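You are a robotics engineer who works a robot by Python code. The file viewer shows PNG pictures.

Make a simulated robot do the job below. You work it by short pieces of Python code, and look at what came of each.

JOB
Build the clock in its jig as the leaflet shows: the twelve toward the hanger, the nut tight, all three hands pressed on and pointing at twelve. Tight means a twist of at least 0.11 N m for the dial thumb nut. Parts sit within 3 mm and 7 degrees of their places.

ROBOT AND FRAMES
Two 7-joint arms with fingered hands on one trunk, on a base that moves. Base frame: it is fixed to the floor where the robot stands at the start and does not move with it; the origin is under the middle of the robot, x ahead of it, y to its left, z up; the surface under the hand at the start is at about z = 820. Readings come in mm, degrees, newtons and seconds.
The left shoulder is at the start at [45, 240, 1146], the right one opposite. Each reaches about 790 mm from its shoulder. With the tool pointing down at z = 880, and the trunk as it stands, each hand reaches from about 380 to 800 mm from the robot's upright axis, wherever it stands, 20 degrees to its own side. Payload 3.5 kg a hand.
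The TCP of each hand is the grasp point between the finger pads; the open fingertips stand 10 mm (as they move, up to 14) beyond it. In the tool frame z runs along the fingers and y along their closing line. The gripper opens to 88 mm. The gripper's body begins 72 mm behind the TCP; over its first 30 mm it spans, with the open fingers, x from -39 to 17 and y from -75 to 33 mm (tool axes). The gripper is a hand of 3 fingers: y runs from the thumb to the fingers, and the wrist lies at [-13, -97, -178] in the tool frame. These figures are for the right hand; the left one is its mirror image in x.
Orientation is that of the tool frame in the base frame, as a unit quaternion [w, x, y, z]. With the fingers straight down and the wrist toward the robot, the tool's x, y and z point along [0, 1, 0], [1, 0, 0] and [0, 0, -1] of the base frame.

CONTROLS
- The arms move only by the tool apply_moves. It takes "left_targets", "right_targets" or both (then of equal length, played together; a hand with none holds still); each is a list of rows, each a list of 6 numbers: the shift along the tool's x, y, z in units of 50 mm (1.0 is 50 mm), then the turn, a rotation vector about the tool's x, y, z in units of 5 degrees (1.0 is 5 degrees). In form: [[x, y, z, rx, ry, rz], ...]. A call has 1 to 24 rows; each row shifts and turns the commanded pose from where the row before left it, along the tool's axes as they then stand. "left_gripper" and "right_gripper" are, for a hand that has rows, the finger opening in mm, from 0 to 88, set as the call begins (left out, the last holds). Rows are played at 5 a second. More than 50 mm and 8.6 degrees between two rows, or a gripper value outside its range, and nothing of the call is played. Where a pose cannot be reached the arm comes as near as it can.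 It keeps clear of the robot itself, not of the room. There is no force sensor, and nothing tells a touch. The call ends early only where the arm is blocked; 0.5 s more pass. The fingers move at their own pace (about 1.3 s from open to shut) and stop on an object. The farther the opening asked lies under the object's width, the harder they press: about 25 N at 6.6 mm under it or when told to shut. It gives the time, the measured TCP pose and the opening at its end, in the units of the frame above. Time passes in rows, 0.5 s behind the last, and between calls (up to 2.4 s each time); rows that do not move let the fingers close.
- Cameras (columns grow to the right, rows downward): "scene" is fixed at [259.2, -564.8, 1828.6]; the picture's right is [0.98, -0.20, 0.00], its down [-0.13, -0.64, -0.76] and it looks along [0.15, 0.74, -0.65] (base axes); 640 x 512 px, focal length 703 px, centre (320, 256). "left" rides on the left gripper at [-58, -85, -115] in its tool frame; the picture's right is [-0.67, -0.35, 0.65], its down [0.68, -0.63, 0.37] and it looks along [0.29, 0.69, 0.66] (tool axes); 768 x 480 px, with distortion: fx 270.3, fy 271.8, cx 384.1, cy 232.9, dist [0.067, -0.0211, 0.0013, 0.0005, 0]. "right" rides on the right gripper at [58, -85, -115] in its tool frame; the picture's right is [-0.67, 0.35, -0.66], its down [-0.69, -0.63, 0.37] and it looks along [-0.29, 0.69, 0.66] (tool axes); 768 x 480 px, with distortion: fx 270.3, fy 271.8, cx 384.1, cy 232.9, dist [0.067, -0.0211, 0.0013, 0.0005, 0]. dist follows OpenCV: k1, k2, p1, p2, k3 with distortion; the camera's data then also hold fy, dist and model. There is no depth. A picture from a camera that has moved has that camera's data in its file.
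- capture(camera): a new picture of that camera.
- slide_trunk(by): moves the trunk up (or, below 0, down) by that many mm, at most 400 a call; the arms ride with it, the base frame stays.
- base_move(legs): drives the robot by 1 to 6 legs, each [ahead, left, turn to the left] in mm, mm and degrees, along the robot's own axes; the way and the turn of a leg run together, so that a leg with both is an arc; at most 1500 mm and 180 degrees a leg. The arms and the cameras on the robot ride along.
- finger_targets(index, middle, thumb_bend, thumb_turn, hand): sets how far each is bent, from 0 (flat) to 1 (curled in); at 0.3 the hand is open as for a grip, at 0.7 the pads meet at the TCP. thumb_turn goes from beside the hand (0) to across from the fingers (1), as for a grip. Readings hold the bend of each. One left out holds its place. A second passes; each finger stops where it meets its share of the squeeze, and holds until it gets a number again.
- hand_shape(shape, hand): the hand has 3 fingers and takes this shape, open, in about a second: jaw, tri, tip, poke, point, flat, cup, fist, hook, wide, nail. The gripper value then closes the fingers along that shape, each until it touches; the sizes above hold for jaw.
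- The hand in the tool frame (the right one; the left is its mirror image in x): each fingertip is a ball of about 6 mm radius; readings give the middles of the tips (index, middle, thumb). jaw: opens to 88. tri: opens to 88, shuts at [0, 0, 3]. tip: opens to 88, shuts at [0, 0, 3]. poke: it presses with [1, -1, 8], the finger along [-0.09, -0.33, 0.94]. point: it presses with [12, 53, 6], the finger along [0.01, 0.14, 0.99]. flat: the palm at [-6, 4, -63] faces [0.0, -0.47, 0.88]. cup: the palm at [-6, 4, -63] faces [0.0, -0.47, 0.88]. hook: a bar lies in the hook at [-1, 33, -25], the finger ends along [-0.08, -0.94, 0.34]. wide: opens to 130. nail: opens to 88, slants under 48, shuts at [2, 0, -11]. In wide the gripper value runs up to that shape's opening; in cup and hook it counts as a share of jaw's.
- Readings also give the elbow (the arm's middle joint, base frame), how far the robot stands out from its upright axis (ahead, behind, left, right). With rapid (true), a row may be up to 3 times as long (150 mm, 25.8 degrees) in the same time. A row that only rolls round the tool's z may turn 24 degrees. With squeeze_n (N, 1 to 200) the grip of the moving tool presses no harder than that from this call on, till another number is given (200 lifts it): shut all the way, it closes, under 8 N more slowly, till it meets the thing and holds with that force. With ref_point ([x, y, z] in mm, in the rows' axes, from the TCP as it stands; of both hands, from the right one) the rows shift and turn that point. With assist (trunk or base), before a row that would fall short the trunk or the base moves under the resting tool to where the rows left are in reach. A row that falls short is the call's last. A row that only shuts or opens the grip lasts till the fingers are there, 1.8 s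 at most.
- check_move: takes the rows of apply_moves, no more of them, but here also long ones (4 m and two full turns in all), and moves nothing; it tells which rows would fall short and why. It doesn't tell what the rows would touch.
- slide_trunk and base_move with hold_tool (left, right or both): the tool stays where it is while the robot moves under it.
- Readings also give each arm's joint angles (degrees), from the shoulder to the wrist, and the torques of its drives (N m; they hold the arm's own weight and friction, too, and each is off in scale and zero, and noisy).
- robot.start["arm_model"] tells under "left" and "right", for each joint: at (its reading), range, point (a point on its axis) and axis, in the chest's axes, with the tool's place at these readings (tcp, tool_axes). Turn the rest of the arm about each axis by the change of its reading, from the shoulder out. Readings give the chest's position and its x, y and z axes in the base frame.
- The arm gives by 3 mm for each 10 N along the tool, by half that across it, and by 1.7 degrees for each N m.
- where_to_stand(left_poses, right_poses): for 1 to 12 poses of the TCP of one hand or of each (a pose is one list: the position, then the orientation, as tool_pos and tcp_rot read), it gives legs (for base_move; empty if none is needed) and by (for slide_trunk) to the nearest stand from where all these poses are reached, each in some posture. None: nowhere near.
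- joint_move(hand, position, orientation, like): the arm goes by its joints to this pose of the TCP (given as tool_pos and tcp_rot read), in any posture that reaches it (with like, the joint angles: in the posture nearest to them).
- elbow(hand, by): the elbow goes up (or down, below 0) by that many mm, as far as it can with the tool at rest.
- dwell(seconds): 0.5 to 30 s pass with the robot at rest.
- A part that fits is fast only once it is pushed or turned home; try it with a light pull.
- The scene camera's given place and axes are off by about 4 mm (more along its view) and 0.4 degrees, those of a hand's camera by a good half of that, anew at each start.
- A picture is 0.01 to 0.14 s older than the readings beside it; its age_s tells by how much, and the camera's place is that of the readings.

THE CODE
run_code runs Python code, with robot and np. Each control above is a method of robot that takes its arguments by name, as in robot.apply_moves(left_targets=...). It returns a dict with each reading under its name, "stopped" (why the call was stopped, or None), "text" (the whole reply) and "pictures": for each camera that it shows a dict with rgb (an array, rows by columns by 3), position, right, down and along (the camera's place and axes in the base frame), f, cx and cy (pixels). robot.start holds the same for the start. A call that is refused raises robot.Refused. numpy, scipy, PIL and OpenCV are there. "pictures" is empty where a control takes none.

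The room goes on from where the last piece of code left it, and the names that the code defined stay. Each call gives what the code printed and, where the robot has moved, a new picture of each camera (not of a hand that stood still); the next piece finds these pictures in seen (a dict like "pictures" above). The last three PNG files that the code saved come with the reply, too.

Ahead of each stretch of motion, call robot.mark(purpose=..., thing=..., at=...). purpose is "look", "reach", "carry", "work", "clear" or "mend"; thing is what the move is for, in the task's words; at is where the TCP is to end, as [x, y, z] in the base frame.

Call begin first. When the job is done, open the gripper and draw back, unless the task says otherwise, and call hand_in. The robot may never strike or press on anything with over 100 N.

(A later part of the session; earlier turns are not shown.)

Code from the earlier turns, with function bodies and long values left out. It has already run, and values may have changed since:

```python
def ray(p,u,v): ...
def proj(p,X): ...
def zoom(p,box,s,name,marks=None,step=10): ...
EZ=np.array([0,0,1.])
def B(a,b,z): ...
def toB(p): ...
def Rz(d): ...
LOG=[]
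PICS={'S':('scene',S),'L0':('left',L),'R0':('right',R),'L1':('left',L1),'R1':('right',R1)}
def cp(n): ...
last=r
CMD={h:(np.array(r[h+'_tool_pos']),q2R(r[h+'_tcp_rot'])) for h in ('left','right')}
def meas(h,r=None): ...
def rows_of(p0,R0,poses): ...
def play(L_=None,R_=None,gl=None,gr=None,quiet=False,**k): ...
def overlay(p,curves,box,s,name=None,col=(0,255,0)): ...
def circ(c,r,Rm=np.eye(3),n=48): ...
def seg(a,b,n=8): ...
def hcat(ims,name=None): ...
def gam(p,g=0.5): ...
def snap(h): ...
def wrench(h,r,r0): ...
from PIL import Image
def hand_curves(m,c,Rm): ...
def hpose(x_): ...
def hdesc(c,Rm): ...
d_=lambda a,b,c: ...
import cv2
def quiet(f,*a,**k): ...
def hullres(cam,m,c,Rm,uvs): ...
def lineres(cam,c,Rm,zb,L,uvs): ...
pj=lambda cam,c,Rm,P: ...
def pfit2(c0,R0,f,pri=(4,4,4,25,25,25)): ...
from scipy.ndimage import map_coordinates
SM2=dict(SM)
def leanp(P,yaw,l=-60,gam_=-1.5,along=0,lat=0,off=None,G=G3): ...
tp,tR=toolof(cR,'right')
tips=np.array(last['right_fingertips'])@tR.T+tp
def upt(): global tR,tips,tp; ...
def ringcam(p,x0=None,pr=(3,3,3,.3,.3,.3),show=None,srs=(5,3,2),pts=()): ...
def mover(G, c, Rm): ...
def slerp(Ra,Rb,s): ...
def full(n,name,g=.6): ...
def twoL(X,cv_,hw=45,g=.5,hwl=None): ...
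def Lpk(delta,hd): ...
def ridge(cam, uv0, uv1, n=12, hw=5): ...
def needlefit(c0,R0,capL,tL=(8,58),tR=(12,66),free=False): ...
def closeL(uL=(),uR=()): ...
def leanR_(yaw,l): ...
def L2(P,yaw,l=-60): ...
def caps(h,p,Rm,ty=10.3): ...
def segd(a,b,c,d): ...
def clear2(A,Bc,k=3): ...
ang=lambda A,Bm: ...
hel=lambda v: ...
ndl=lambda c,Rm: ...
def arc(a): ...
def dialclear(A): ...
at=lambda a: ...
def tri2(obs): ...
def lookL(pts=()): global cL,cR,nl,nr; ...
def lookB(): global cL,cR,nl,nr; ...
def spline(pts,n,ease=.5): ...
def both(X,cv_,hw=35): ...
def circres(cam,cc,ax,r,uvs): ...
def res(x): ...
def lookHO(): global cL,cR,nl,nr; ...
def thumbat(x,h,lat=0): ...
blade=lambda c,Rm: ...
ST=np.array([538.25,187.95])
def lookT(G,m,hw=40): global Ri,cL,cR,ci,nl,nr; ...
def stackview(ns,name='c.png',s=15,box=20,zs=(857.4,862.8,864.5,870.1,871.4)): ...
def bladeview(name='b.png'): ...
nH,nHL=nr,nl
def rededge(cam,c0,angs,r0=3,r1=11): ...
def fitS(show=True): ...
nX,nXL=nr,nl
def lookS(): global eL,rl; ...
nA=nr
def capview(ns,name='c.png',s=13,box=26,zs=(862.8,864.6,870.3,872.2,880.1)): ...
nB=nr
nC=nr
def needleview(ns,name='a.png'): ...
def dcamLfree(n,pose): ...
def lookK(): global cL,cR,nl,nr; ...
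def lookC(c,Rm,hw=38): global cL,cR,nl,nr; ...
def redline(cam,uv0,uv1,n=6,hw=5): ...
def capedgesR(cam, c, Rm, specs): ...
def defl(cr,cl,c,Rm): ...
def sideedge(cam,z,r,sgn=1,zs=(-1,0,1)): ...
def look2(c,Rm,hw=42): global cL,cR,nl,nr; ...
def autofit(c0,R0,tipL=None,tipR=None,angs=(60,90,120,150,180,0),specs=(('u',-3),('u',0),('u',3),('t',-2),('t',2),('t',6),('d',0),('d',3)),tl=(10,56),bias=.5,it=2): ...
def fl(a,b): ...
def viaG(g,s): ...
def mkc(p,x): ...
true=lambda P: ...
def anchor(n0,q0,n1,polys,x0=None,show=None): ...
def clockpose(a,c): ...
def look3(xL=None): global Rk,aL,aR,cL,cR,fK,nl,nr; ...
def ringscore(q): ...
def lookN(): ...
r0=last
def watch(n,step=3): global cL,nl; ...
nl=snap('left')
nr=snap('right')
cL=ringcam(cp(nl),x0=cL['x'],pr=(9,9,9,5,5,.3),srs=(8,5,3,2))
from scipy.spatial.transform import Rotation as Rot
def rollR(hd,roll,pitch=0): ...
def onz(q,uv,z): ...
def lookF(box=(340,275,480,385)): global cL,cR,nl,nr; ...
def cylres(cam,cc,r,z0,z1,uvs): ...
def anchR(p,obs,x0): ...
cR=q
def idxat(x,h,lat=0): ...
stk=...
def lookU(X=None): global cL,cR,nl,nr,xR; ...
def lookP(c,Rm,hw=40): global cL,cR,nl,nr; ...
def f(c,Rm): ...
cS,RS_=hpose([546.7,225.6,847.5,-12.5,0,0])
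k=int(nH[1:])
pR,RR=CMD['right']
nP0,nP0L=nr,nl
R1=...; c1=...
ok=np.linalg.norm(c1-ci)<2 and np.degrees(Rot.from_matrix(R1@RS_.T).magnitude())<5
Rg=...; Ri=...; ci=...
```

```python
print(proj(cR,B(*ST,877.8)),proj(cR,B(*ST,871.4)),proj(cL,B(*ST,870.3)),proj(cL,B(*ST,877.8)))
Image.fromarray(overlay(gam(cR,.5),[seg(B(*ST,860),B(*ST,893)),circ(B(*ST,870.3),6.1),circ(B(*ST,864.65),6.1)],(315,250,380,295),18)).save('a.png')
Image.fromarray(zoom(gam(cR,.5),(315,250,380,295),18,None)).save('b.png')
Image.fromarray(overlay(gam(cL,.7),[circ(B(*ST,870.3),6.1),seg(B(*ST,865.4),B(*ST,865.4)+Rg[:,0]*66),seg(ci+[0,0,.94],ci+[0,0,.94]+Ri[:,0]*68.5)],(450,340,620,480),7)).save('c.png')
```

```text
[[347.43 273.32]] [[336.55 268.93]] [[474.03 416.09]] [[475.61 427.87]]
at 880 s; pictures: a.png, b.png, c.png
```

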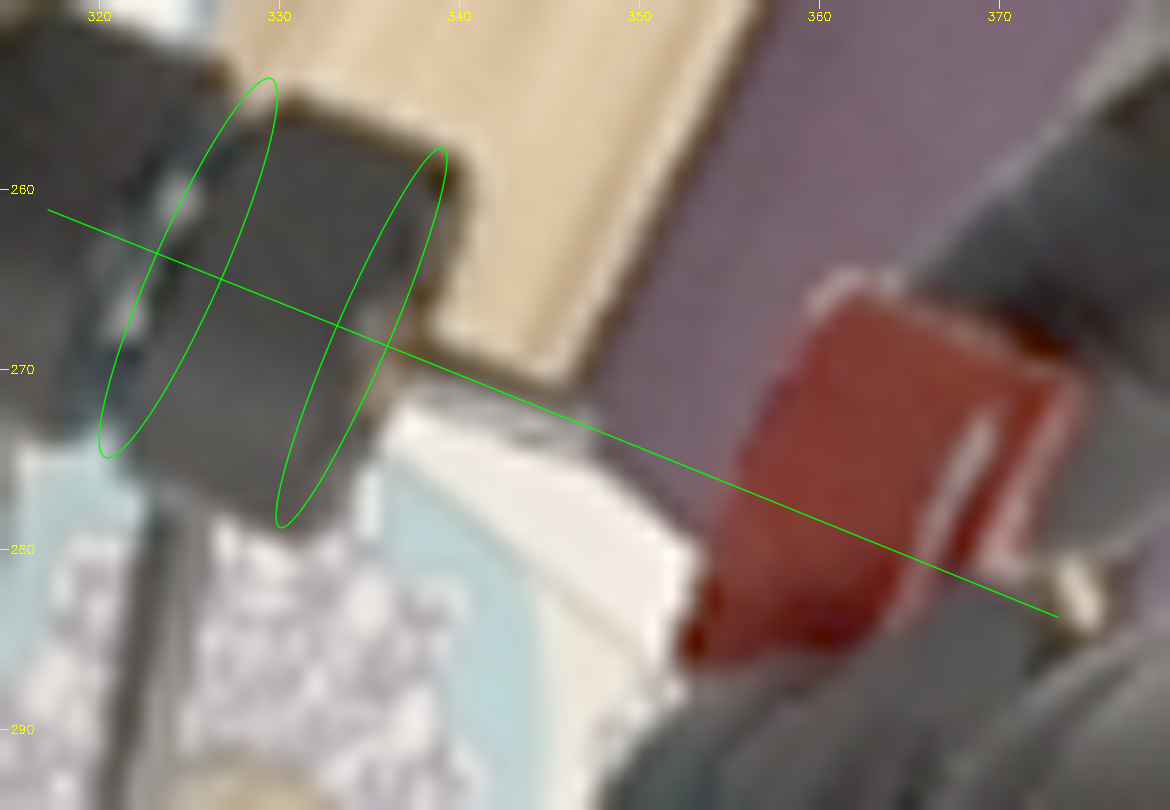

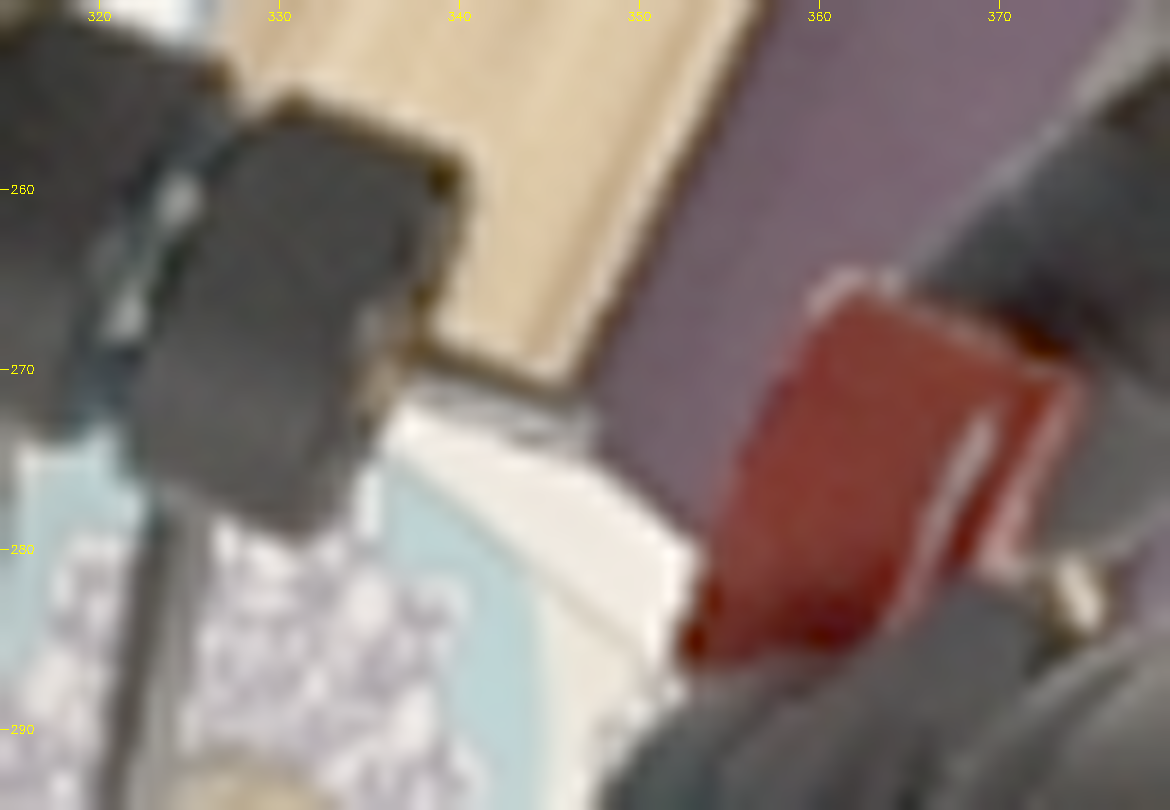

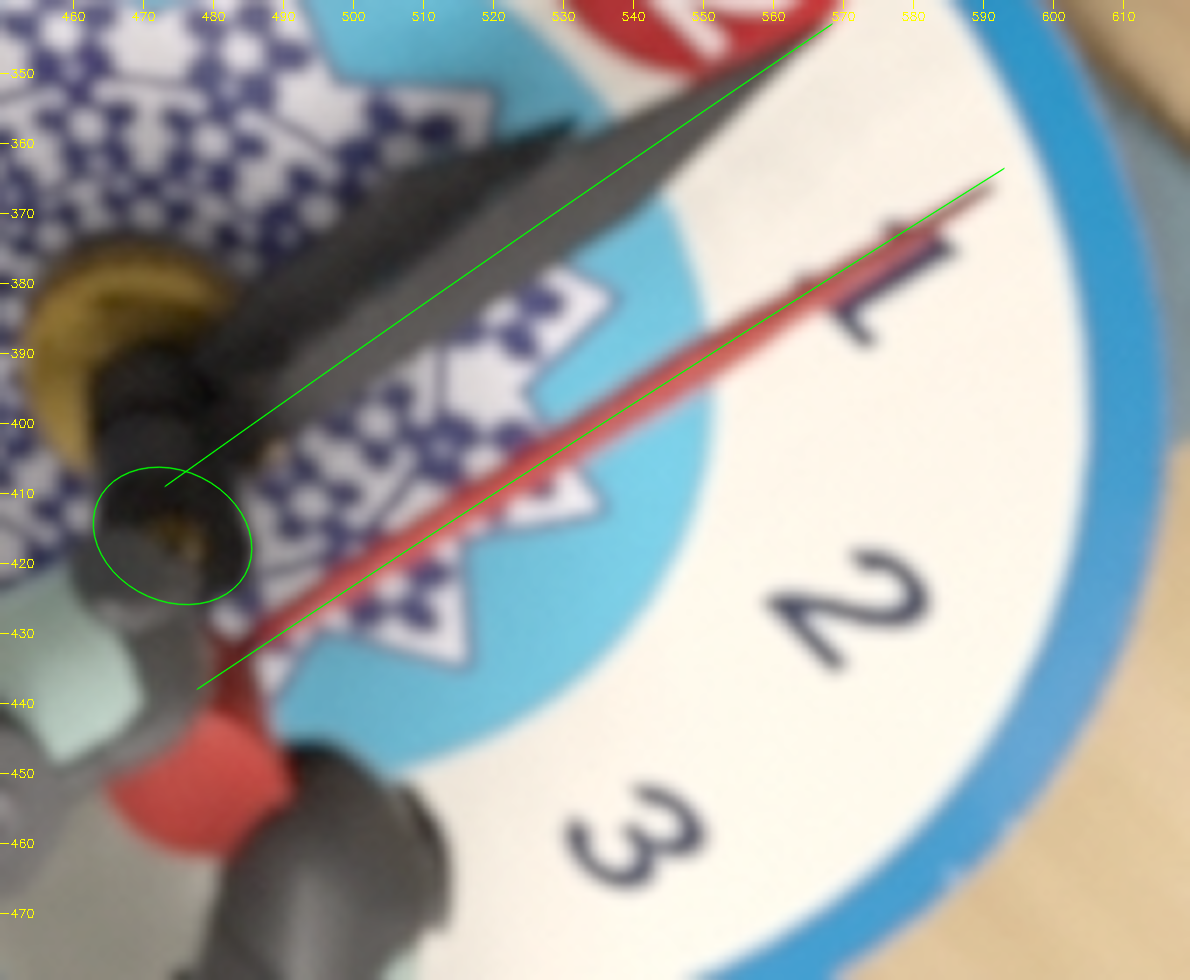

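```python
avg=dict(cL);avg['rgb']=np.mean([PICS['L%d'%i][1]['rgb'].astype(float) for i in range(371,376)],0).astype(np.uint8)
Image.fromarray(hcat([zoom(gam(avg,.5),(455,395,495,440),16,None),overlay(gam(avg,.5),[circ(B(*ST,870.3),6.1),circ(B(*ST,877.8),1.),circ(B(*ST,871.4),1.9)],(455,395,495,440),16)])).save('a.png')
def fl(a,b,box):
    A,Bq=[cv2.cvtColor(PICS[n][1]['rgb'],cv2.COLOR_RGB2GRAY).astype(np.float32)[box[1]:box[3],box[0]:box[2]] for n in (a,b)]
    w=np.eye(2,3,dtype=np.float32);_,w=cv2.findTransformECC(A,Bq,w,cv2.MOTION_TRANSLATION);return w[:,2].round(2)
for i in range(372,377):print(i,fl('L371','L%d'%i,(495,330,570,352)),fl('L371','L%d'%i,(545,400,610,470)),fl('L371','L%d'%i,(560,20,760,160)))
cAv=ringcam(avg,pr=(3,3,3,2,2,.3),srs=(3,2));print(proj(cAv,B(*ST,870.3)),proj(cAv,B(*ST,877.8)))
```

```text
372 [-0.05 -0.01] [-0.06 -0.05] [-0.04  0.18]
373 [-0.03 -0.03] [-0.01 -0.04] [-0.05  0.17]
374 [-0.11 -0.04] [-0.12 -0.11] [-0.12  0.22]
375 [-0.09  0.01] [-0.13 -0.01] [-0.18  0.27]
376 [-0.56 -0.57] [-0.53 -0.56] [-0.81 -0.38]
ringcam [ 0.98 -0.63 -0.92 -0.04  0.35  0.03] n 211 mad 1.00 sd [0.7 0.6 0.6]
[[473.34 416.62]] [[474.81 428.49]]
at 880 s; pictures: a.png
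```

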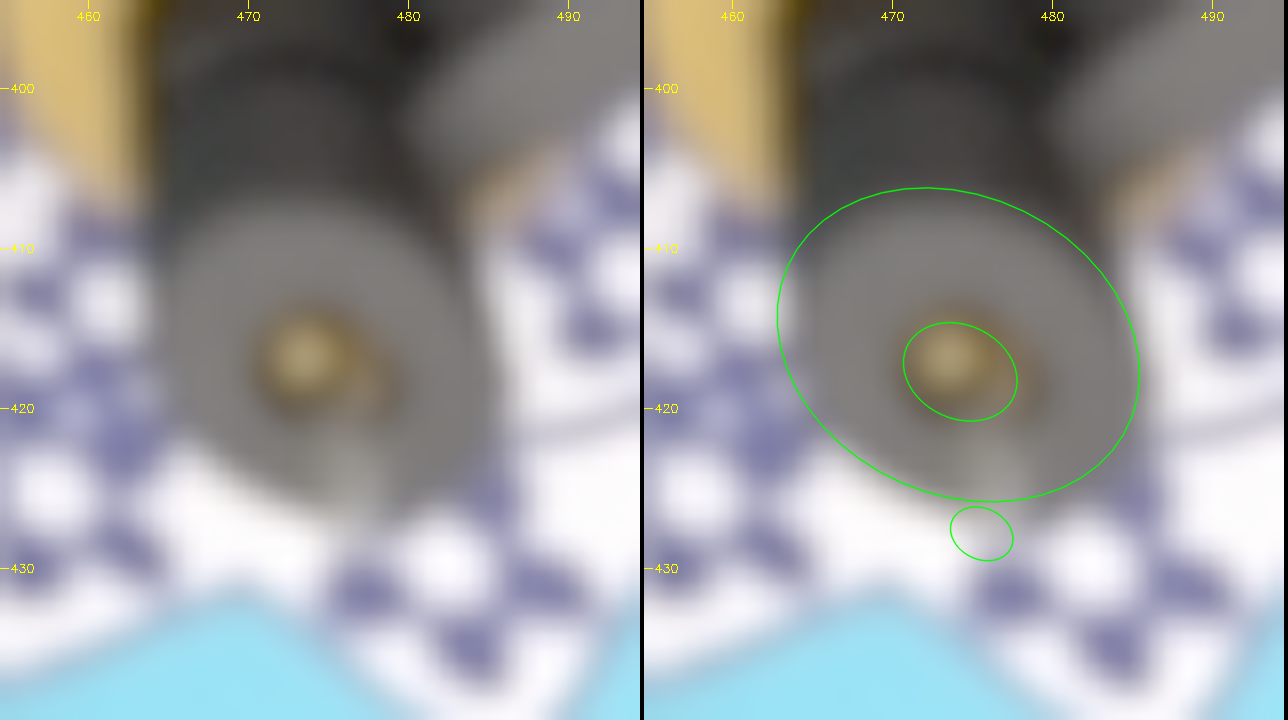

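```python
nL0=nl;HUB0=np.array([474.2,416.75])
def anchL(n):
    p=cp(n);s=np.mean([fl(nL0,n,b) for b in ((495,330,560,350),(560,420,610,470))],0) if n!=nL0 else np.zeros(2)
    return quiet(ringcam,p,pr=(3,3,3,2,2,.3),srs=(5,3,2),pts=[(B(*ST,870.3),HUB0+s)]*6)
def darkedge(cam,p0,u,r=2.5):
    g_=cam['rgb'].astype(float).mean(2);ss=np.arange(-r,r,.05);t=np.array([-u[1],u[0]]);v=np.mean([map_coordinates(g_,(p0+k*t)[::-1,None]+u[::-1,None]*ss,order=3) for k in (-1,0,1)],0)
    g=v[20:]-v[:-20];i=g.argmax();w=np.clip(g-g[i]*.6,0,None);return w@ss[10:-10]/w.sum()
def anchRR(n):
    q=quiet(ringcam,cp(n),pr=(3,3,3,.4,.4,.4),srs=(8,5,3,2));a,b=proj(q,np.array([B(*ST,866.5),B(*ST,869)]));ax=(b-a)/np.linalg.norm(b-a);sd=np.array([ax[1],-ax[0]]);X=B(*ST,867.7);m=proj(q,X)[0];v=X-q['position'];l=np.cross(v,EZ);l/=np.linalg.norm(l)
    e=proj(q,np.array([X+l*6.1,X-l*6.1]));e=e[np.argsort(-(e-m)@sd)];du,dd=darkedge(q,e[0],sd),darkedge(q,e[1],-sd);print('hub edges %.2f %.2f'%(du,dd))
    return quiet(ringcam,cp(n),pr=(3,3,3,.4,.4,.4),srs=(5,3,2),pts=[(X,m+sd*(du-dd)/2)]*6)
cL=anchL(nl);cR=anchRR(nr);upt();print(proj(cL,B(*ST,870.3)),proj(cR,B(*ST,877.8)))
def fit3(c0,R0,tipL=None,tipR=None,aL=(75,90,105,120,135,150,165,180),aF=(335,350),show=True):
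    c,Rm=c0,R0
    for k in range(2):
        u0=pj(cL,c,Rm,[0,0,7.9]);eB=rededge(cL,u0,aL,r0=8,r1=17);eF=rededge(cL,u0,aF,r0=8,r1=17)
        rl_=redline(cL,pj(cL,c,Rm,[9,0,.94]),pj(cL,c,Rm,[52,0,.94]),9,hw=5);rr_=redline(cR,pj(cR,c,Rm,[36,0,.94]),pj(cR,c,Rm,[62,0,.94]),6,hw=2.2)
        eu=capedgesR(cR,c,Rm,(('u',-4),('u',-2),('u',0),('u',2),('u',4)));et=capedgesR(cR,c,Rm,(('t',1),('t',4),('t',7)));eb=capedgesR(cR,c,Rm,(('b',-6),('b',-3),('b',0),('b',3),('b',6)))
        def f(c,Rm):
            o=[(hullres(cL,SM2,c,Rm,eB)-.1)/.45,(hullres(cL,SM2,c,Rm,eF)-.3)/.7,lineres(cL,c,Rm,.94,62,rl_)/.35,lineres(cR,c,Rm,.94,62,rr_)/.35,(hullres(cR,SM2,c,Rm,eu)-.1)/.5,(hullres(cR,SM2,c,Rm,et)-.3)/.6,(hullres(cR,SM2,c,Rm,eb)+.3)/.6]
            if tipL is not None:o.append((pj(cL,c,Rm,[68,0,.94])-tipL)/.8)
            if tipR is not None:o.append((pj(cR,c,Rm,[68,0,.94])-tipR)/.8)
            return np.concatenate(o)
        c,Rm=pfit2(c,Rm,f) if k else quiet(pfit2,c,Rm,f)
    print('off the pin',(toB(c)[:2]-ST).round(2),'tips',((tips[[0,2]]-c)@Rm).round(1).tolist())
    if show:
        uv=pj(cR,c,Rm,[0,0,0]).astype(int);Image.fromarray(zoom(overlay_img(cR,c,Rm),(uv[0]-32,uv[1]-22,uv[0]+26,uv[1]+58),13,None)).save('a.png') if 0 else Image.fromarray(overlay(gam(cR,.5),hand_curves(SM2,c,Rm)+[seg(B(*ST,866),B(*ST,893))]+[circ(onz(cR,u_,0)*0+cR['position']+ray(cR,*u_)[1]*150,.12,np.array([cR['right'],cR['down'],cR['along']]).T) for u_ in np.vstack([eu,et,eb,rr_])],(uv[0]-32,uv[1]-22,uv[0]+26,uv[1]+58),13)).save('a.png')
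        uv=pj(cL,c,Rm,[0,0,4]).astype(int);Image.fromarray(overlay(gam(cL,.7),hand_curves(SM2,c,Rm)+[circ(cL['position']+ray(cL,*u_)[1]*150,.15,np.array([cL['right'],cL['down'],cL['along']]).T) for u_ in np.vstack([eB,eF,rl_])],(uv[0]-25,uv[1]-85,uv[0]+120,min(480,uv[1]+25)),8)).save('b.png')
    return c,Rm
c1,R1=fit3(ci+d_(-.7,.3,0),Rz(-.7)@Ri,tipL=np.array([591,366.3]),tipR=np.array([340.2,329.7]))
```

```text
hub edges 0.03 0.06
R378 L376 idx [541.11 197.45 889.08] thumb [539.73 177.49 888.69] G3 [539.84 187.32 889.37] cmd-true [-0.14 -2.31  1.86] [[0.2, 9.9, 4.4], [-6.9, -3.1, -46.3], [0.1, -10.0, 2.3]] 3.5
[[474.19 416.56]] [[347.42 273.32]]
foot [537.34 188.67 882.74] heading -0.6 blade rise -0.2 axis [ 0.   -0.09  1.  ] 
  sd [0.1 0.2 0.1 1.5 0.6 0.2] res [ 0.   0.   0.5  0.3  0.3  0.4  0.2 -0.1  0.1  0.4 -0.5 -0.2 -0.1 -0.5  0.1 -0.2 -0.3  0.4  0.4  0.8 -1.1 -1.1 -0.3  0.5  1.2 -0.7 -0.4  0.   0.2  0.   0.1
 -0.2 -0.2 -0.4  0.2  0.2 -0.3  1.  -0.7  0.8 -0.7 -0.2]
off the pin [-0.91  0.72] tips [[3.7, 9.4, 5.5], [2.5, -10.5, 7.0]]
at 880 s; pictures: a.png, b.png
```

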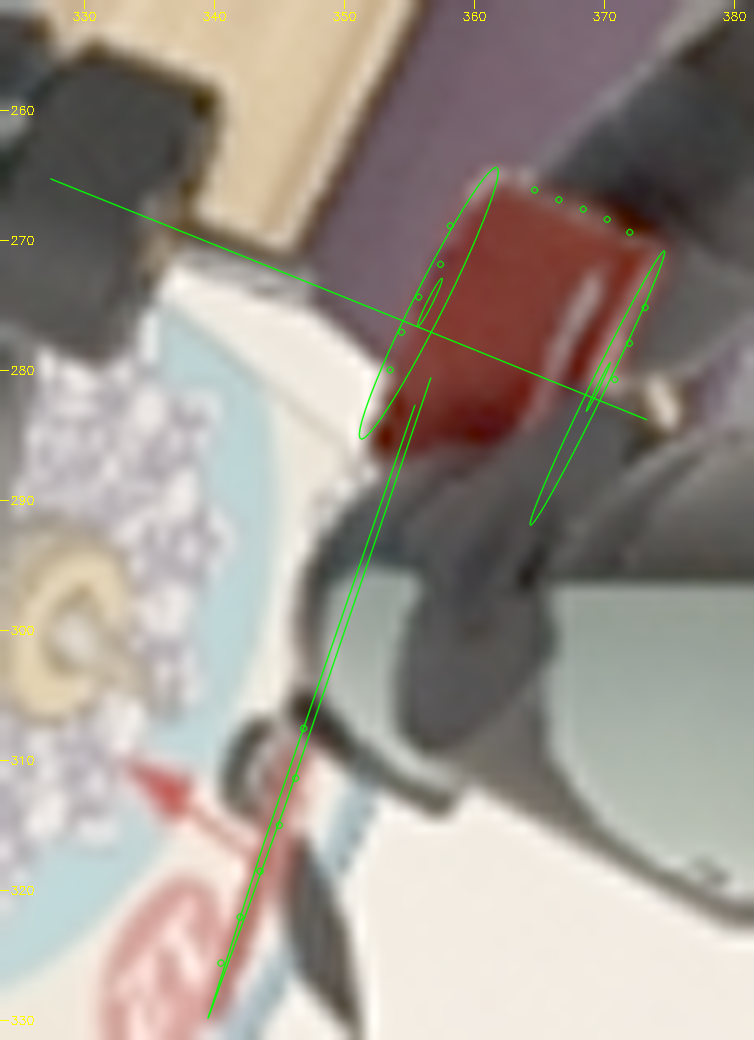

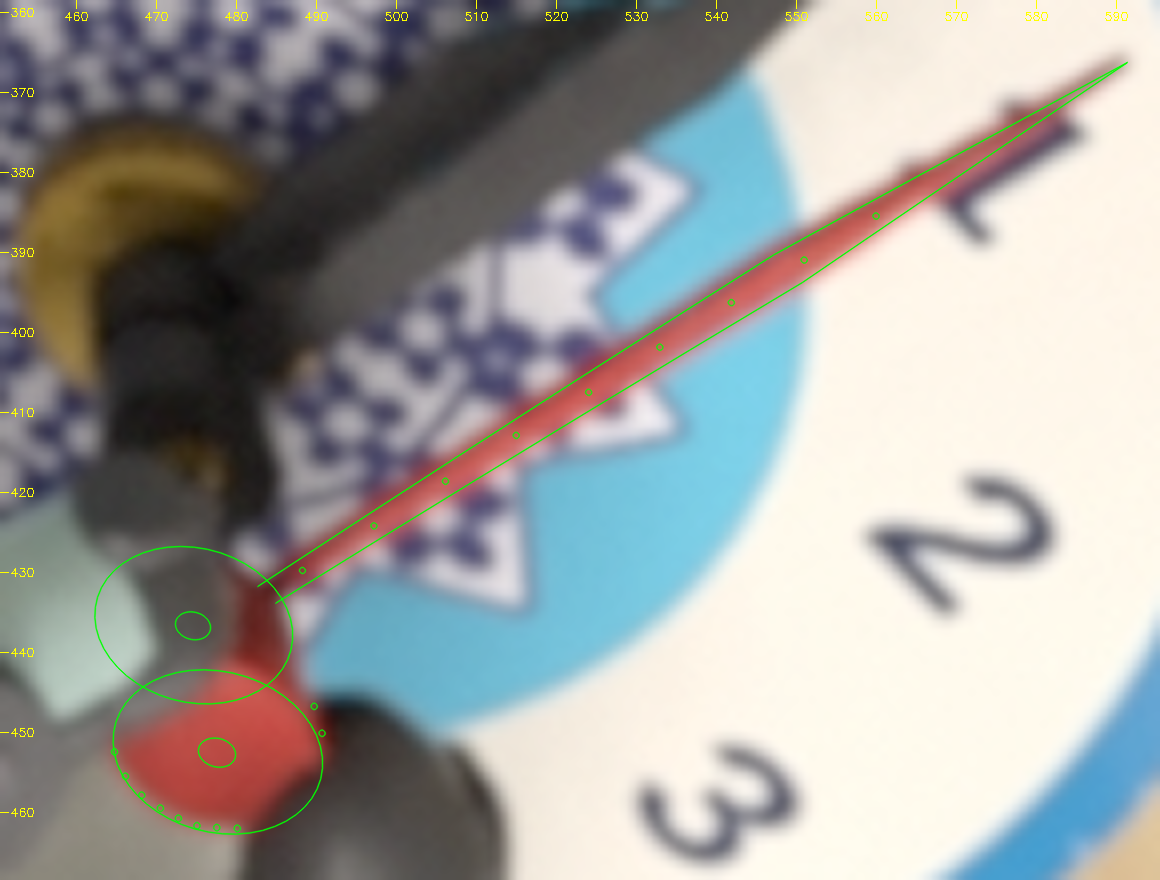

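```python
R1=Rot.from_rotvec(R1[:,0]*np.radians(-1.)).as_matrix()@R1;c1=c1+d_(0,-.06,0);print(hdesc(c1,R1))
GS=(tR.T@(c1-tp),tR.T@R1);mv=mover(GS,c1,R1);P0=toB(c1);T2=ST+[.25,0];nP2=nr
play(R_=[mv((*(P0[:2]+(T2-P0[:2])*s),z),slerp(R1,Rg,s)) for s,z in ((.35,882.4),(.75,881.7),(1,880.9),(1,880.4))],squeeze_n=3)
def lookA():
    global nr,nl,cL,cR,ci,Ri
    nl=snap('left');nr=snap('right');cL=anchL(nl);cR=anchRR(nr);upt();print('F right',wrench('right',last,r0).round(1));ci,Ri=tp+tR@GS[0],tR@GS[1];print('by grip',hdesc(ci,Ri))
lookA()
c2,R2=fit3(ci,Ri)
Image.fromarray(hcat([zoom(gam(cp(n),.5),(330,255,385,340),10,None) for n in (nP2,nr)])).save('c.png')
```

```text
foot [537.34 188.61 882.74] heading -0.6 blade rise -0.2 axis [ 0.   -0.08  1.  ]
t 880.4 chest [23.6, 128.3, 1149.1]
right [428.3 375.5 889.9] B [538.43 185.84 889.9 ] err [-0.47  0.74 -0.35] rot err [ 0.34 -0.01 -0.01] w 3.3 
   q [75.8, 32.1, -88.1, 112.5, 12.3, -63.3, 34.9] el [449.6, -27.6, 1061.2] tips [[0.2, 9.9, 4.4], [-7.1, -3.1, -44.1], [0.1, -10.0, 2.3]]
hub edges -0.07 0.25
R379 L377 idx [542.05 197.84 886.01] thumb [541.12 177.87 887.06] G3 [541.01 187.73 887.03] cmd-true [-0.14 -2.81  1.95] [[0.2, 9.9, 4.4], [-7.1, -3.1, -44.1], [0.1, -10.0, 2.3]] 3.3
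F right [-1.  -0.7  0.6]
by grip foot [538.52 188.48 880.3 ] heading 0.7 blade rise 0.1 axis [-0. -0.  1.]
foot [538.77 188.45 880.65] heading 1.3 blade rise 0.5 axis [-0.01  0.03  1.  ] 
  sd [0.1 0.2 0.1 1.5 0.7 0.2] res [-0.7 -0.1  0.4  0.3  0.1  0.1  0.4  0.7 -0.3  0.3 -0.6  0.2 -0.3 -0.   0.  -0.3 -0.2  0.2  0.3 -0.8 -0.7 -0.5  1.6 -0.5  1.4 -0.8 -0.5 -0.4 -0.4 -0.3 -0.2
 -0.5 -0.4  0.6  0.1 -0.3 -0.4 -0.5]
off the pin [0.52 0.5 ] tips [[3.5, 9.2, 5.6], [2.2, -10.8, 6.1]]
at 880 s; pictures: scene, right, a.png, b.png, c.png
```

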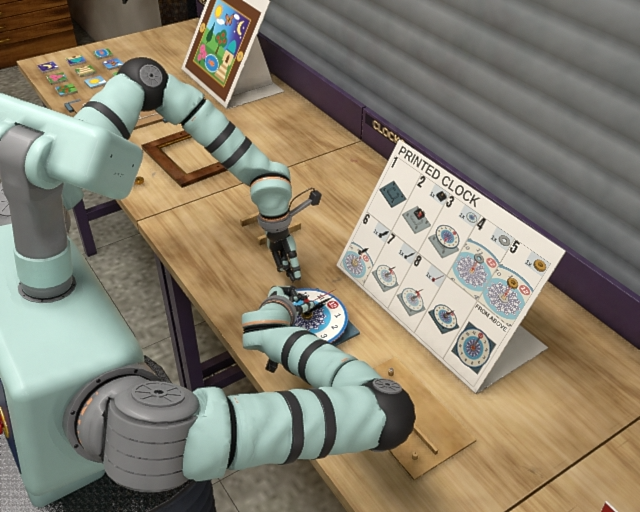

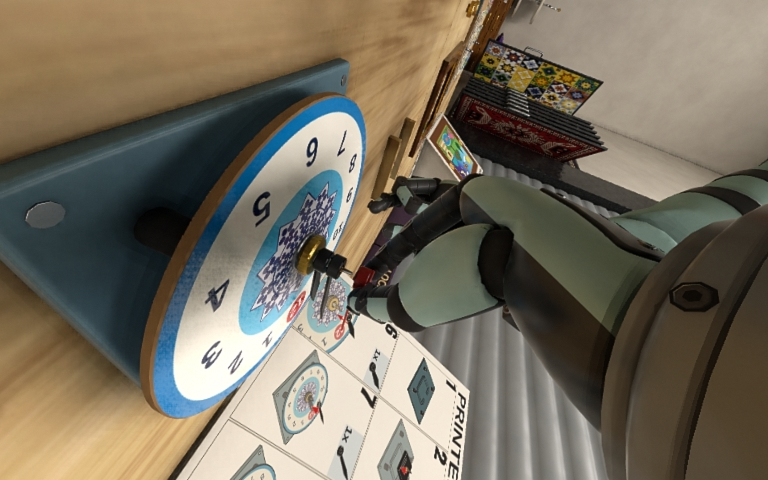

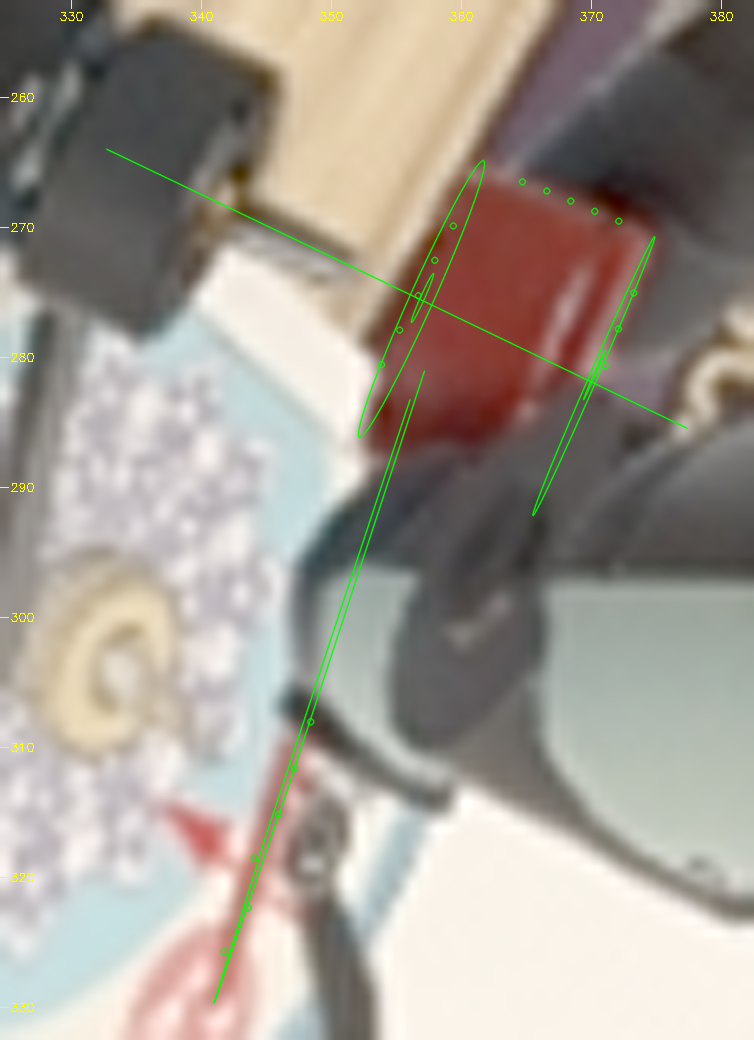

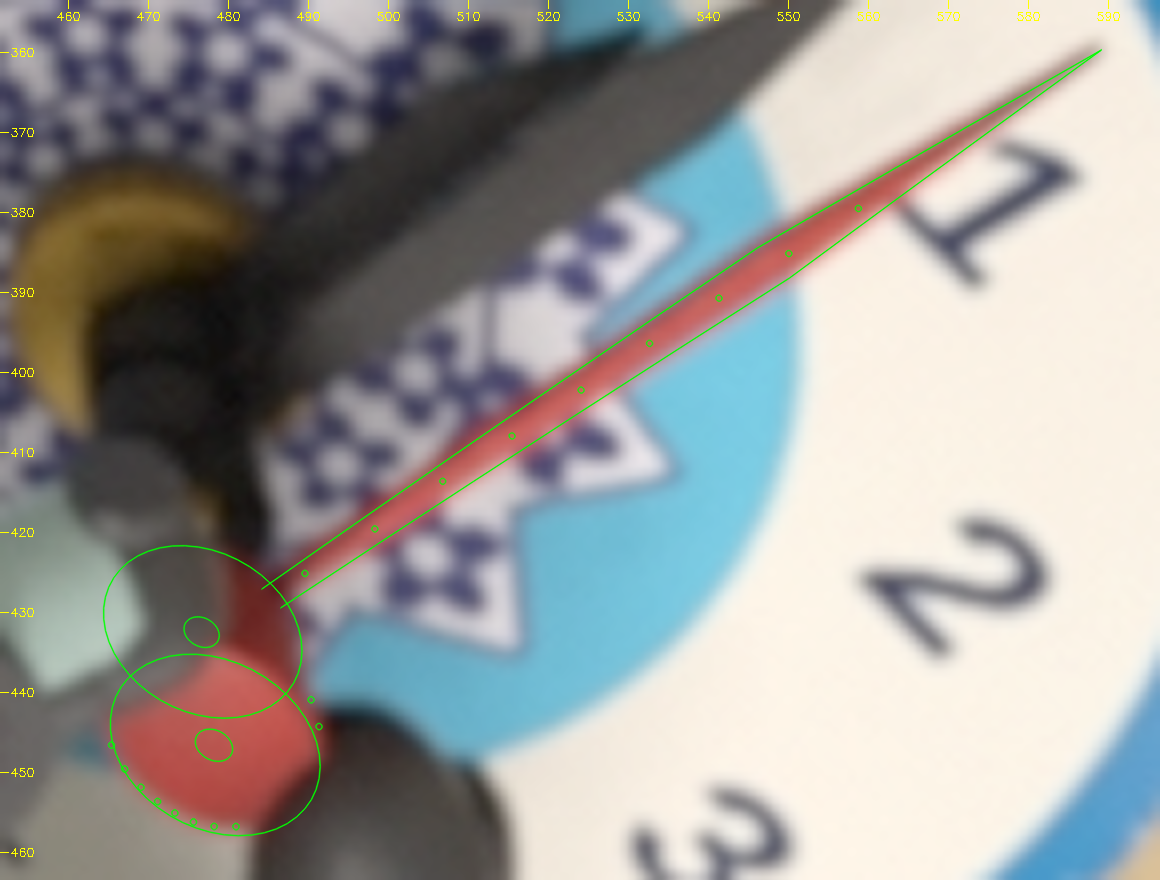

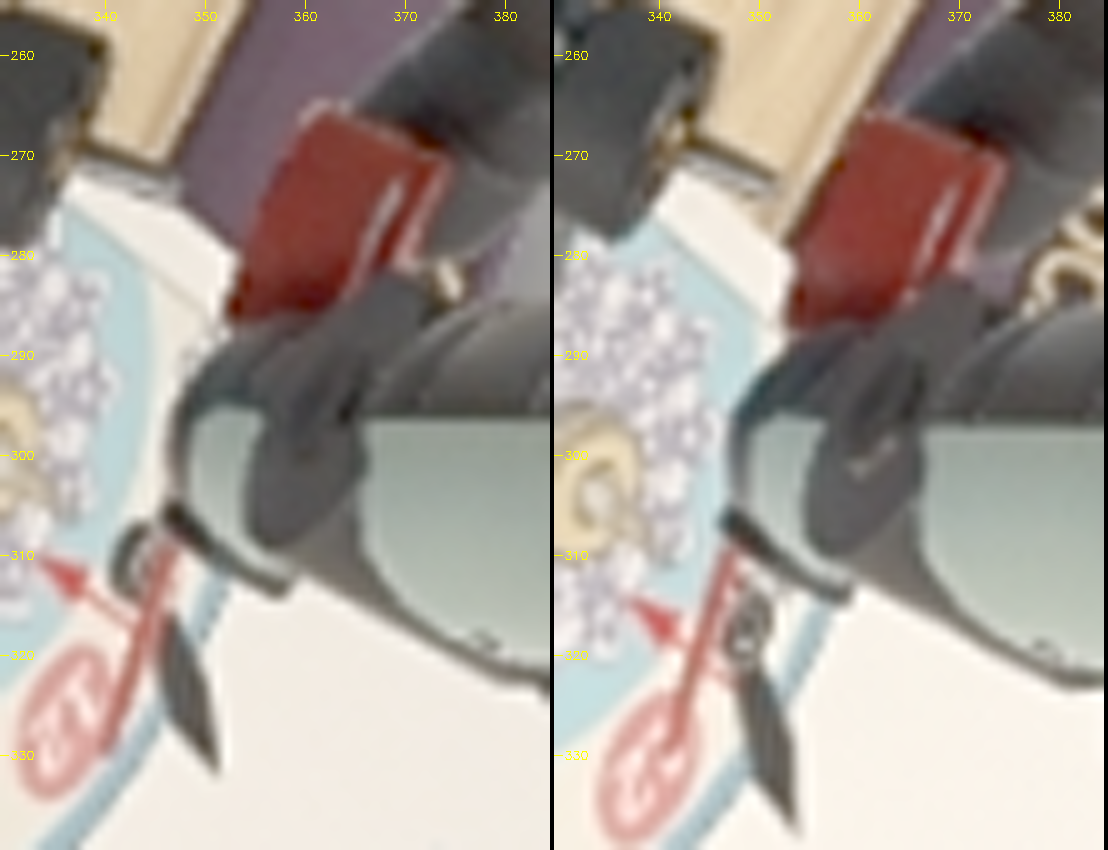

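```python
def hubtop(n,z0=870.3,r=5.7):
    q=quiet(ringcam,cp(n),pr=(3,3,3,.4,.4,.4),srs=(8,5,3,2));X=B(*ST,z0);v=X-q['position'];v[2]=0;v/=np.linalg.norm(v);l=np.cross(v,EZ);o=[]
    for a in np.radians((-55,-45,-35,35,45,55)):
        P=X+r*(v*np.cos(a)+l*np.sin(a));u0,u1=proj(q,np.array([P,P+EZ]));s=np.linalg.norm(u1-u0);o.append(z0+darkedge(q,u0,(u1-u0)/s,3)/s)
    e=proj(q,np.array([B(*ST,867.7)+l*6.1,B(*ST,867.7)-l*6.1]));m=e.mean(0);w=[darkedge(q,x,(x-m)/np.linalg.norm(x-m)) for x in e]
    print(n,np.round(o,2),'side edges px',np.round(w,2));return q
for n in ('R373','R375','R376','R377','R378','R379'):q=hubtop(n)
Image.fromarray(hcat([overlay(gam(q,.6),[circ(B(*ST,870.3),6.1),circ(B(*ST,877.8),1),circ(B(*ST,864.65),6.1)],(322,250,360,282),17),zoom(gam(q,.6),(322,250,360,282),17,None)])).save('a.png')
q=hubtop('R377');uv=proj(q,B(*ST,871))[0].astype(int)
Image.fromarray(hcat([overlay(gam(q,.6),[circ(B(*ST,870.3),6.1),circ(B(*ST,877.8),1),circ(B(*ST,864.65),6.1)],(uv[0]-20,uv[1]-20,uv[0]+22,uv[1]+20),15),zoom(gam(q,.6),(uv[0]-20,uv[1]-20,uv[0]+22,uv[1]+20),15,None)])).save('b.png')
```

```text
R373 [871.4  871.4  871.4  871.4  871.39 871.37] side edges px [0.98 0.58]
R375 [871.35 871.37 871.37 871.37 871.36 871.34] side edges px [0.05 1.12]
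R376 [871.36 871.37 871.38 871.38 871.37 871.35] side edges px [0.51 0.79]
R377 [871.32 871.31 871.29 871.32 871.33 871.32] side edges px [1.   0.45]
R378 [871.42 871.45 871.45 871.37 871.42 871.51] side edges px [0.05 0.03]
R379 [871.37 871.41 871.47 871.45 871.47 871.48] side edges px [ 0.25 -0.06]
R377 [871.32 871.31 871.29 871.32 871.33 871.32] side edges px [1.   0.45]
at 880 s; pictures: a.png, b.png
```

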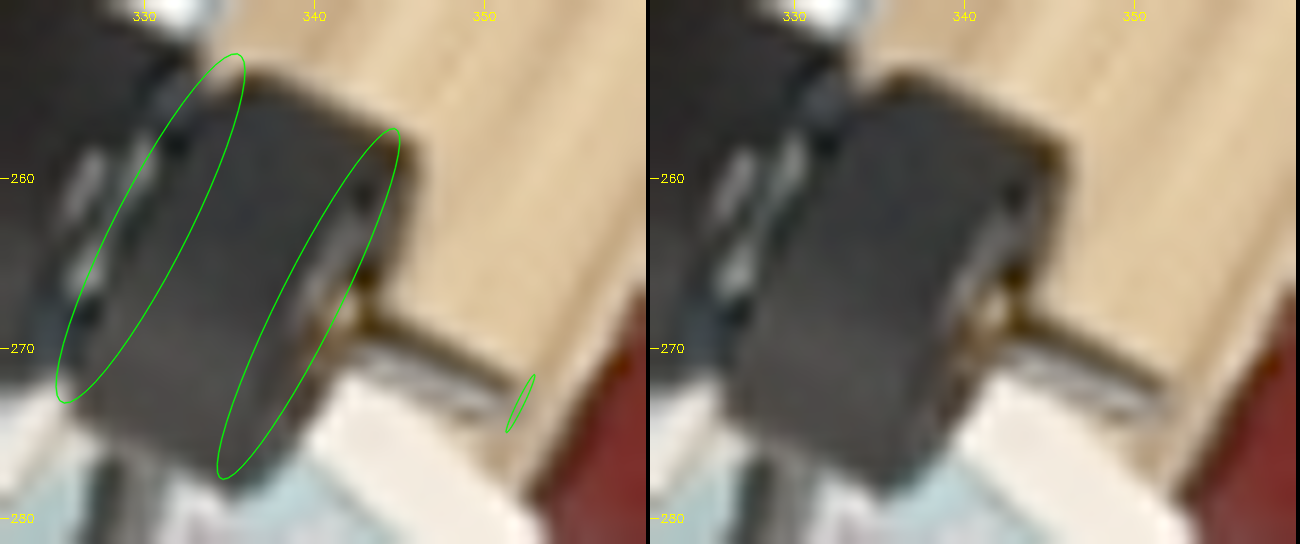

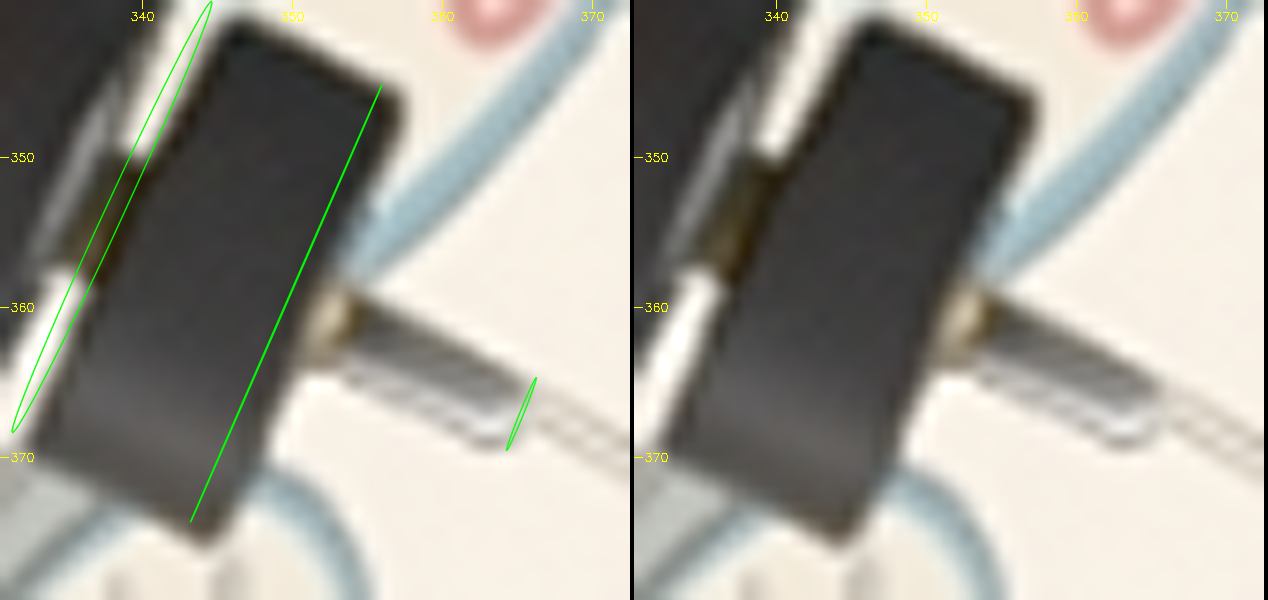

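```python
lst=[]
for n,(h,p) in PICS.items():
    if h=='right' and int(n[1:])>=120:
        u=toB(B(*ST,870)-p['position']);uv=proj(p,B(*ST,870))[0];el=np.degrees(np.arctan2(-u[2],np.hypot(*u[:2])))
        if el<16 and np.linalg.norm(u)<190 and 30<uv[0]<740 and 30<uv[1]<460:lst.append((n,round(el)))
print(lst)
def hv_(ns,name,s=9):
    ims=[]
    for n in ns:
        q=quiet(ringcam,cp(n),pr=(3,3,3,.4,.4,.4),srs=(8,5,3,2));uv=proj(q,B(*ST,866))[0].astype(int)
        ims.append(overlay(gam(q,.6),[circ(B(*ST,870.3),6.1),circ(B(*ST,877.8),1),circ(B(*ST,862.8),6.1)],(uv[0]-20,uv[1]-24,uv[0]+28,uv[1]+22),s))
    Image.fromarray(hcat(ims)).save(name)
for n in ('R303','R304','R305','R306','R307','R308','R309','R310'):
    try:hubtop(n)
    except Exception as e:print(n,e)
hv_(['R305','R307','R377'],'a.png');hv_(['R308','R309','R379'],'b.png')
```

```text
[('R145', 14), ('R146', 13), ('R147', 12), ('R148', 11), ('R149', 11), ('R227', -4), ('R228', -7), ('R229', -5), ('R230', -5), ('R231', -5), ('R232', -4), ('R233', -4), ('R264', 8), ('R265', 0), ('R266', -2), ('R267', -4), ('R268', -5), ('R269', -3), ('R270', -3), ('R271', -4), ('R272', -2), ('R273', -2), ('R289', 0), ('R294', 15), ('R296', -3), ('R297', -3), ('R298', -1), ('R299', 10), ('R300', 10), ('R301', 8), ('R302', 6), ('R303', 4), ('R304', 3), ('R305', -3), ('R306', -4), ('R307', 2), ('R308', 12), ('R309', 12), ('R310', 11), ('R311', 10), ('R312', 10), ('R313', 11), ('R314', 8), ('R315', 7), ('R316', 6), ('R317', 5), ('R318', 5), ('R319', 5), ('R320', 4), ('R321', 4), ('R322', 4), ('R323', 4), ('R324', 3), ('R325', -2), ('R326', -2), ('R327', -2), ('R328', 5), ('R329', 5), ('R330', 6), ('R331', 6), ('R332', 5), ('R333', 5), ('R334', 8), ('R335', 8), ('R336', 5), ('R337', 5), ('R338', 5), ('R339', 6), ('R340', 10), ('R341',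 10), ('R342', 12), ('R343', 14), ('R344', 14), ('R345', 14), ('R346', 11), ('R347', 14), ('R348', 14), ('R349', 12), ('R350', 5), ('R351', 5), ('R352', 5), ('R353', 5), ('R354', 5), ('R355', 5), ('R356', 5), ('R357', 5), ('R358', -5), ('R359', -6), ('R360', -7), ('R361', -4), ('R362', -4), ('R363', -3), ('R364', -3), ('R365', -3), ('R366', -2), ('R367', 0), ('R368', -2), ('R369', 1), ('R370', 1), ('R371', -1), ('R372', 0), ('R373', -2), ('R374', -3), ('R375', -3), ('R376', -3), ('R377', 0), ('R378', 8), ('R379', 9)]
R303 [870.16 870.19 870.2  869.03 870.24 870.86] side edges px [-1.37 -0.86]
R304 [870.64 870.58 870.5  869.53 871.58 871.51] side edges px [-0.76 -0.74]
R305 [871.24 871.24 871.24 870.23 871.22 871.2 ] side edges px [-0.26  1.62]
R306 [871.24 871.25 871.25 870.09 870.41 871.2 ] side edges px [-0.96  1.87]
R307 [871.2  871.18 871.19 871.19 871.18 871.16] side edges px [1.07 0.83]
R308 [871.36 871.39 871.52 871.52 871.49 871.48] side edges px [ 0.2  -0.03]
R309 [871.48 871.5  871.48 871.45 871.47 871.48] side edges px [ 0.09 -0.09]
R310 [871.44 871.44 871.45 871.46 871.46 871.47] side edges px [ 0.19 -0.07]
at 880 s; pictures: a.png, b.png
```

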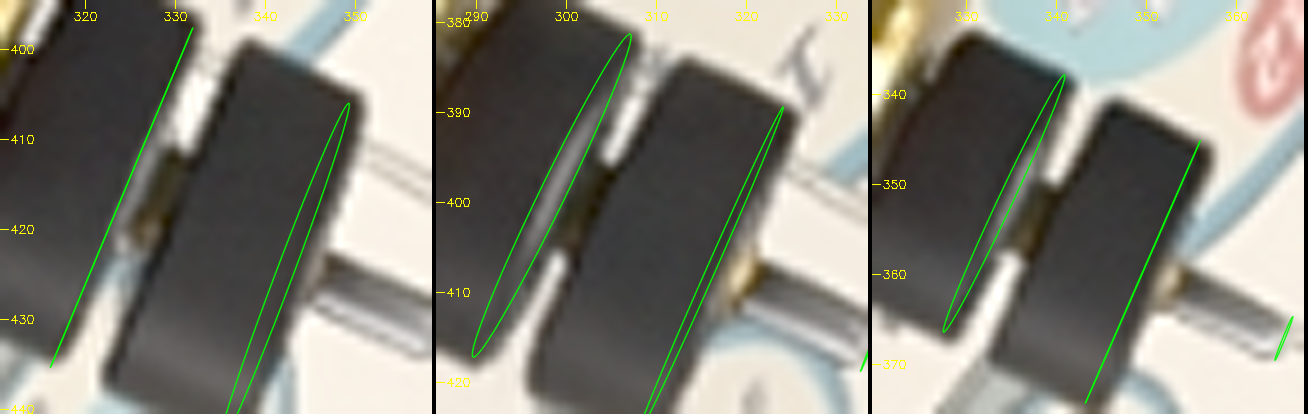

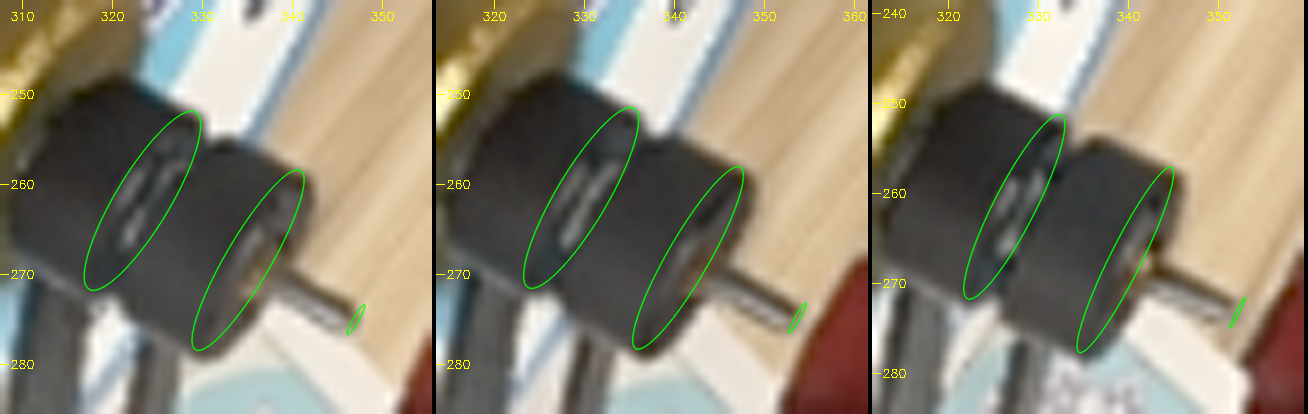

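```python
for n in ('R145','R146'):hubtop(n)
ZH=871.15
def anchL(n):
    p=cp(n);s=np.mean([fl(nL0,n,b) for b in ((495,330,560,350),(560,420,610,470))],0) if n!=nL0 else np.zeros(2)
    return quiet(ringcam,p,pr=(3,3,3,2,2,.3),srs=(5,3,2),pts=[(B(*ST,ZH),HUB0+s)]*6)
cL=anchL(nl);c2,R2=fit3(c2,R2,tipL=np.array([588.6,359.6]),tipR=np.array([341.7,329.3]),show=False)
off=toB(c2)[:2]-ST
if np.hypot(*off)<.45:
    GS=(tR.T@(c2-tp),tR.T@R2);pc,Rc=CMD['right']
    robot.mark(purpose='work',thing='second hand (thread it on the pin)',at=[float(v) for v in pc-[0,0,8]])
    play(R_=[(pc+[0,0,dz],Rc) for dz in (-.8,-1.5,-2.1)]);nP3=nr
    lookA();c3,R3=fit3(ci,Ri)
    Image.fromarray(hcat([zoom(gam(cp(n),.5),(330,255,385,340),10,None) for n in (nP3,nr)])).save('c.png')
```

```text
R145 [871.66 871.65 869.07 869.53 870.22 870.78] side edges px [0.56 0.11]
code724:7: RuntimeWarning: invalid value encountered in scalar divide
  g=v[20:]-v[:-20];i=g.argmax();w=np.clip(g-g[i]*.6,0,None);return w@ss[10:-10]/w.sum()
R146 [869.61 871.62 871.39    nan 868.98 869.2 ] side edges px [0.62  nan]
foot [538.36 187.94 880.72] heading 1.2 blade rise 0.6 axis [-0.01  0.04  1.  ] 
  sd [0.1 0.2 0.1 1.5 0.7 0.2] res [-0.5  0.1  0.4  0.2  0.1  0.   0.3  0.4 -0.2  0.6 -0.5  0.4 -0.2  0.   0.2 -0.3 -0.1  0.2  0.4 -0.6 -0.5 -0.2  1.2 -0.2  0.8 -0.3 -0.1 -0.  -0.  -0.  -0.1
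 -0.4 -0.3  0.7  0.3 -0.2 -0.3 -0.4 -1.   1.3 -0.9  0.9]
off the pin [ 0.11 -0.01] tips [[3.9, 9.6, 5.6], [2.6, -10.4, 5.9]]
t 881.1 chest [23.7, 128.1, 1149.1]
right [427.9 375.6 887.2] B [538.1  186.08 887.2 ] err [-0.87  0.84 -0.95] rot err [ 0.34 -0.01 -0.01] w 3.3 
   q [75.5, 32.0, -88.2, 112.3, 12.1, -63.3, 34.9] el [450.0, -26.3, 1060.8] tips [[0.2, 9.9, 4.4], [-7.1, -3.1, -44.1], [0.1, -10.0, 2.3]]
hub edges 0.01 0.04
R380 L378 idx [541.59 197.97 884.38] thumb [540.68 178.   885.42] G3 [540.55 187.86 885.4 ] cmd-true [ 0.31 -2.94  1.48] [[0.2, 9.9, 4.4], [-7.1, -3.1, -44.1], [0.1, -10.0, 2.3]] 3.3
F right [-1.5 -0.9  0.8]
by grip foot [537.91 188.07 879.09] heading 1.2 blade rise 0.6 axis [-0.01  0.04  1.  ]
foot [537.83 188.05 878.98] heading 1.4 blade rise 0.8 axis [-0.01  0.03  1.  ] 
  sd [0.1 0.2 0.1 1.5 0.7 0.2] res [ 0.1 -0.2  0.3  0.2 -0.2 -0.3  0.6  0.3 -0.4  0.8 -0.9  0.1 -0.2  0.3  0.7 -0.4 -0.5  0.1  0.2 -0.2 -0.1 -0.1  2.7 -0.6 -0.1 -0.3  0.   0.  -0.2 -0.3 -0.1
 -0.1  0.   0.3 -0.  -0.8 -1.7 12.6]
off the pin [-0.42  0.1 ] tips [[4.1, 9.6, 5.7], [2.7, -10.3, 6.1]]
at 881 s; pictures: scene, a.png, b.png, c.png
```

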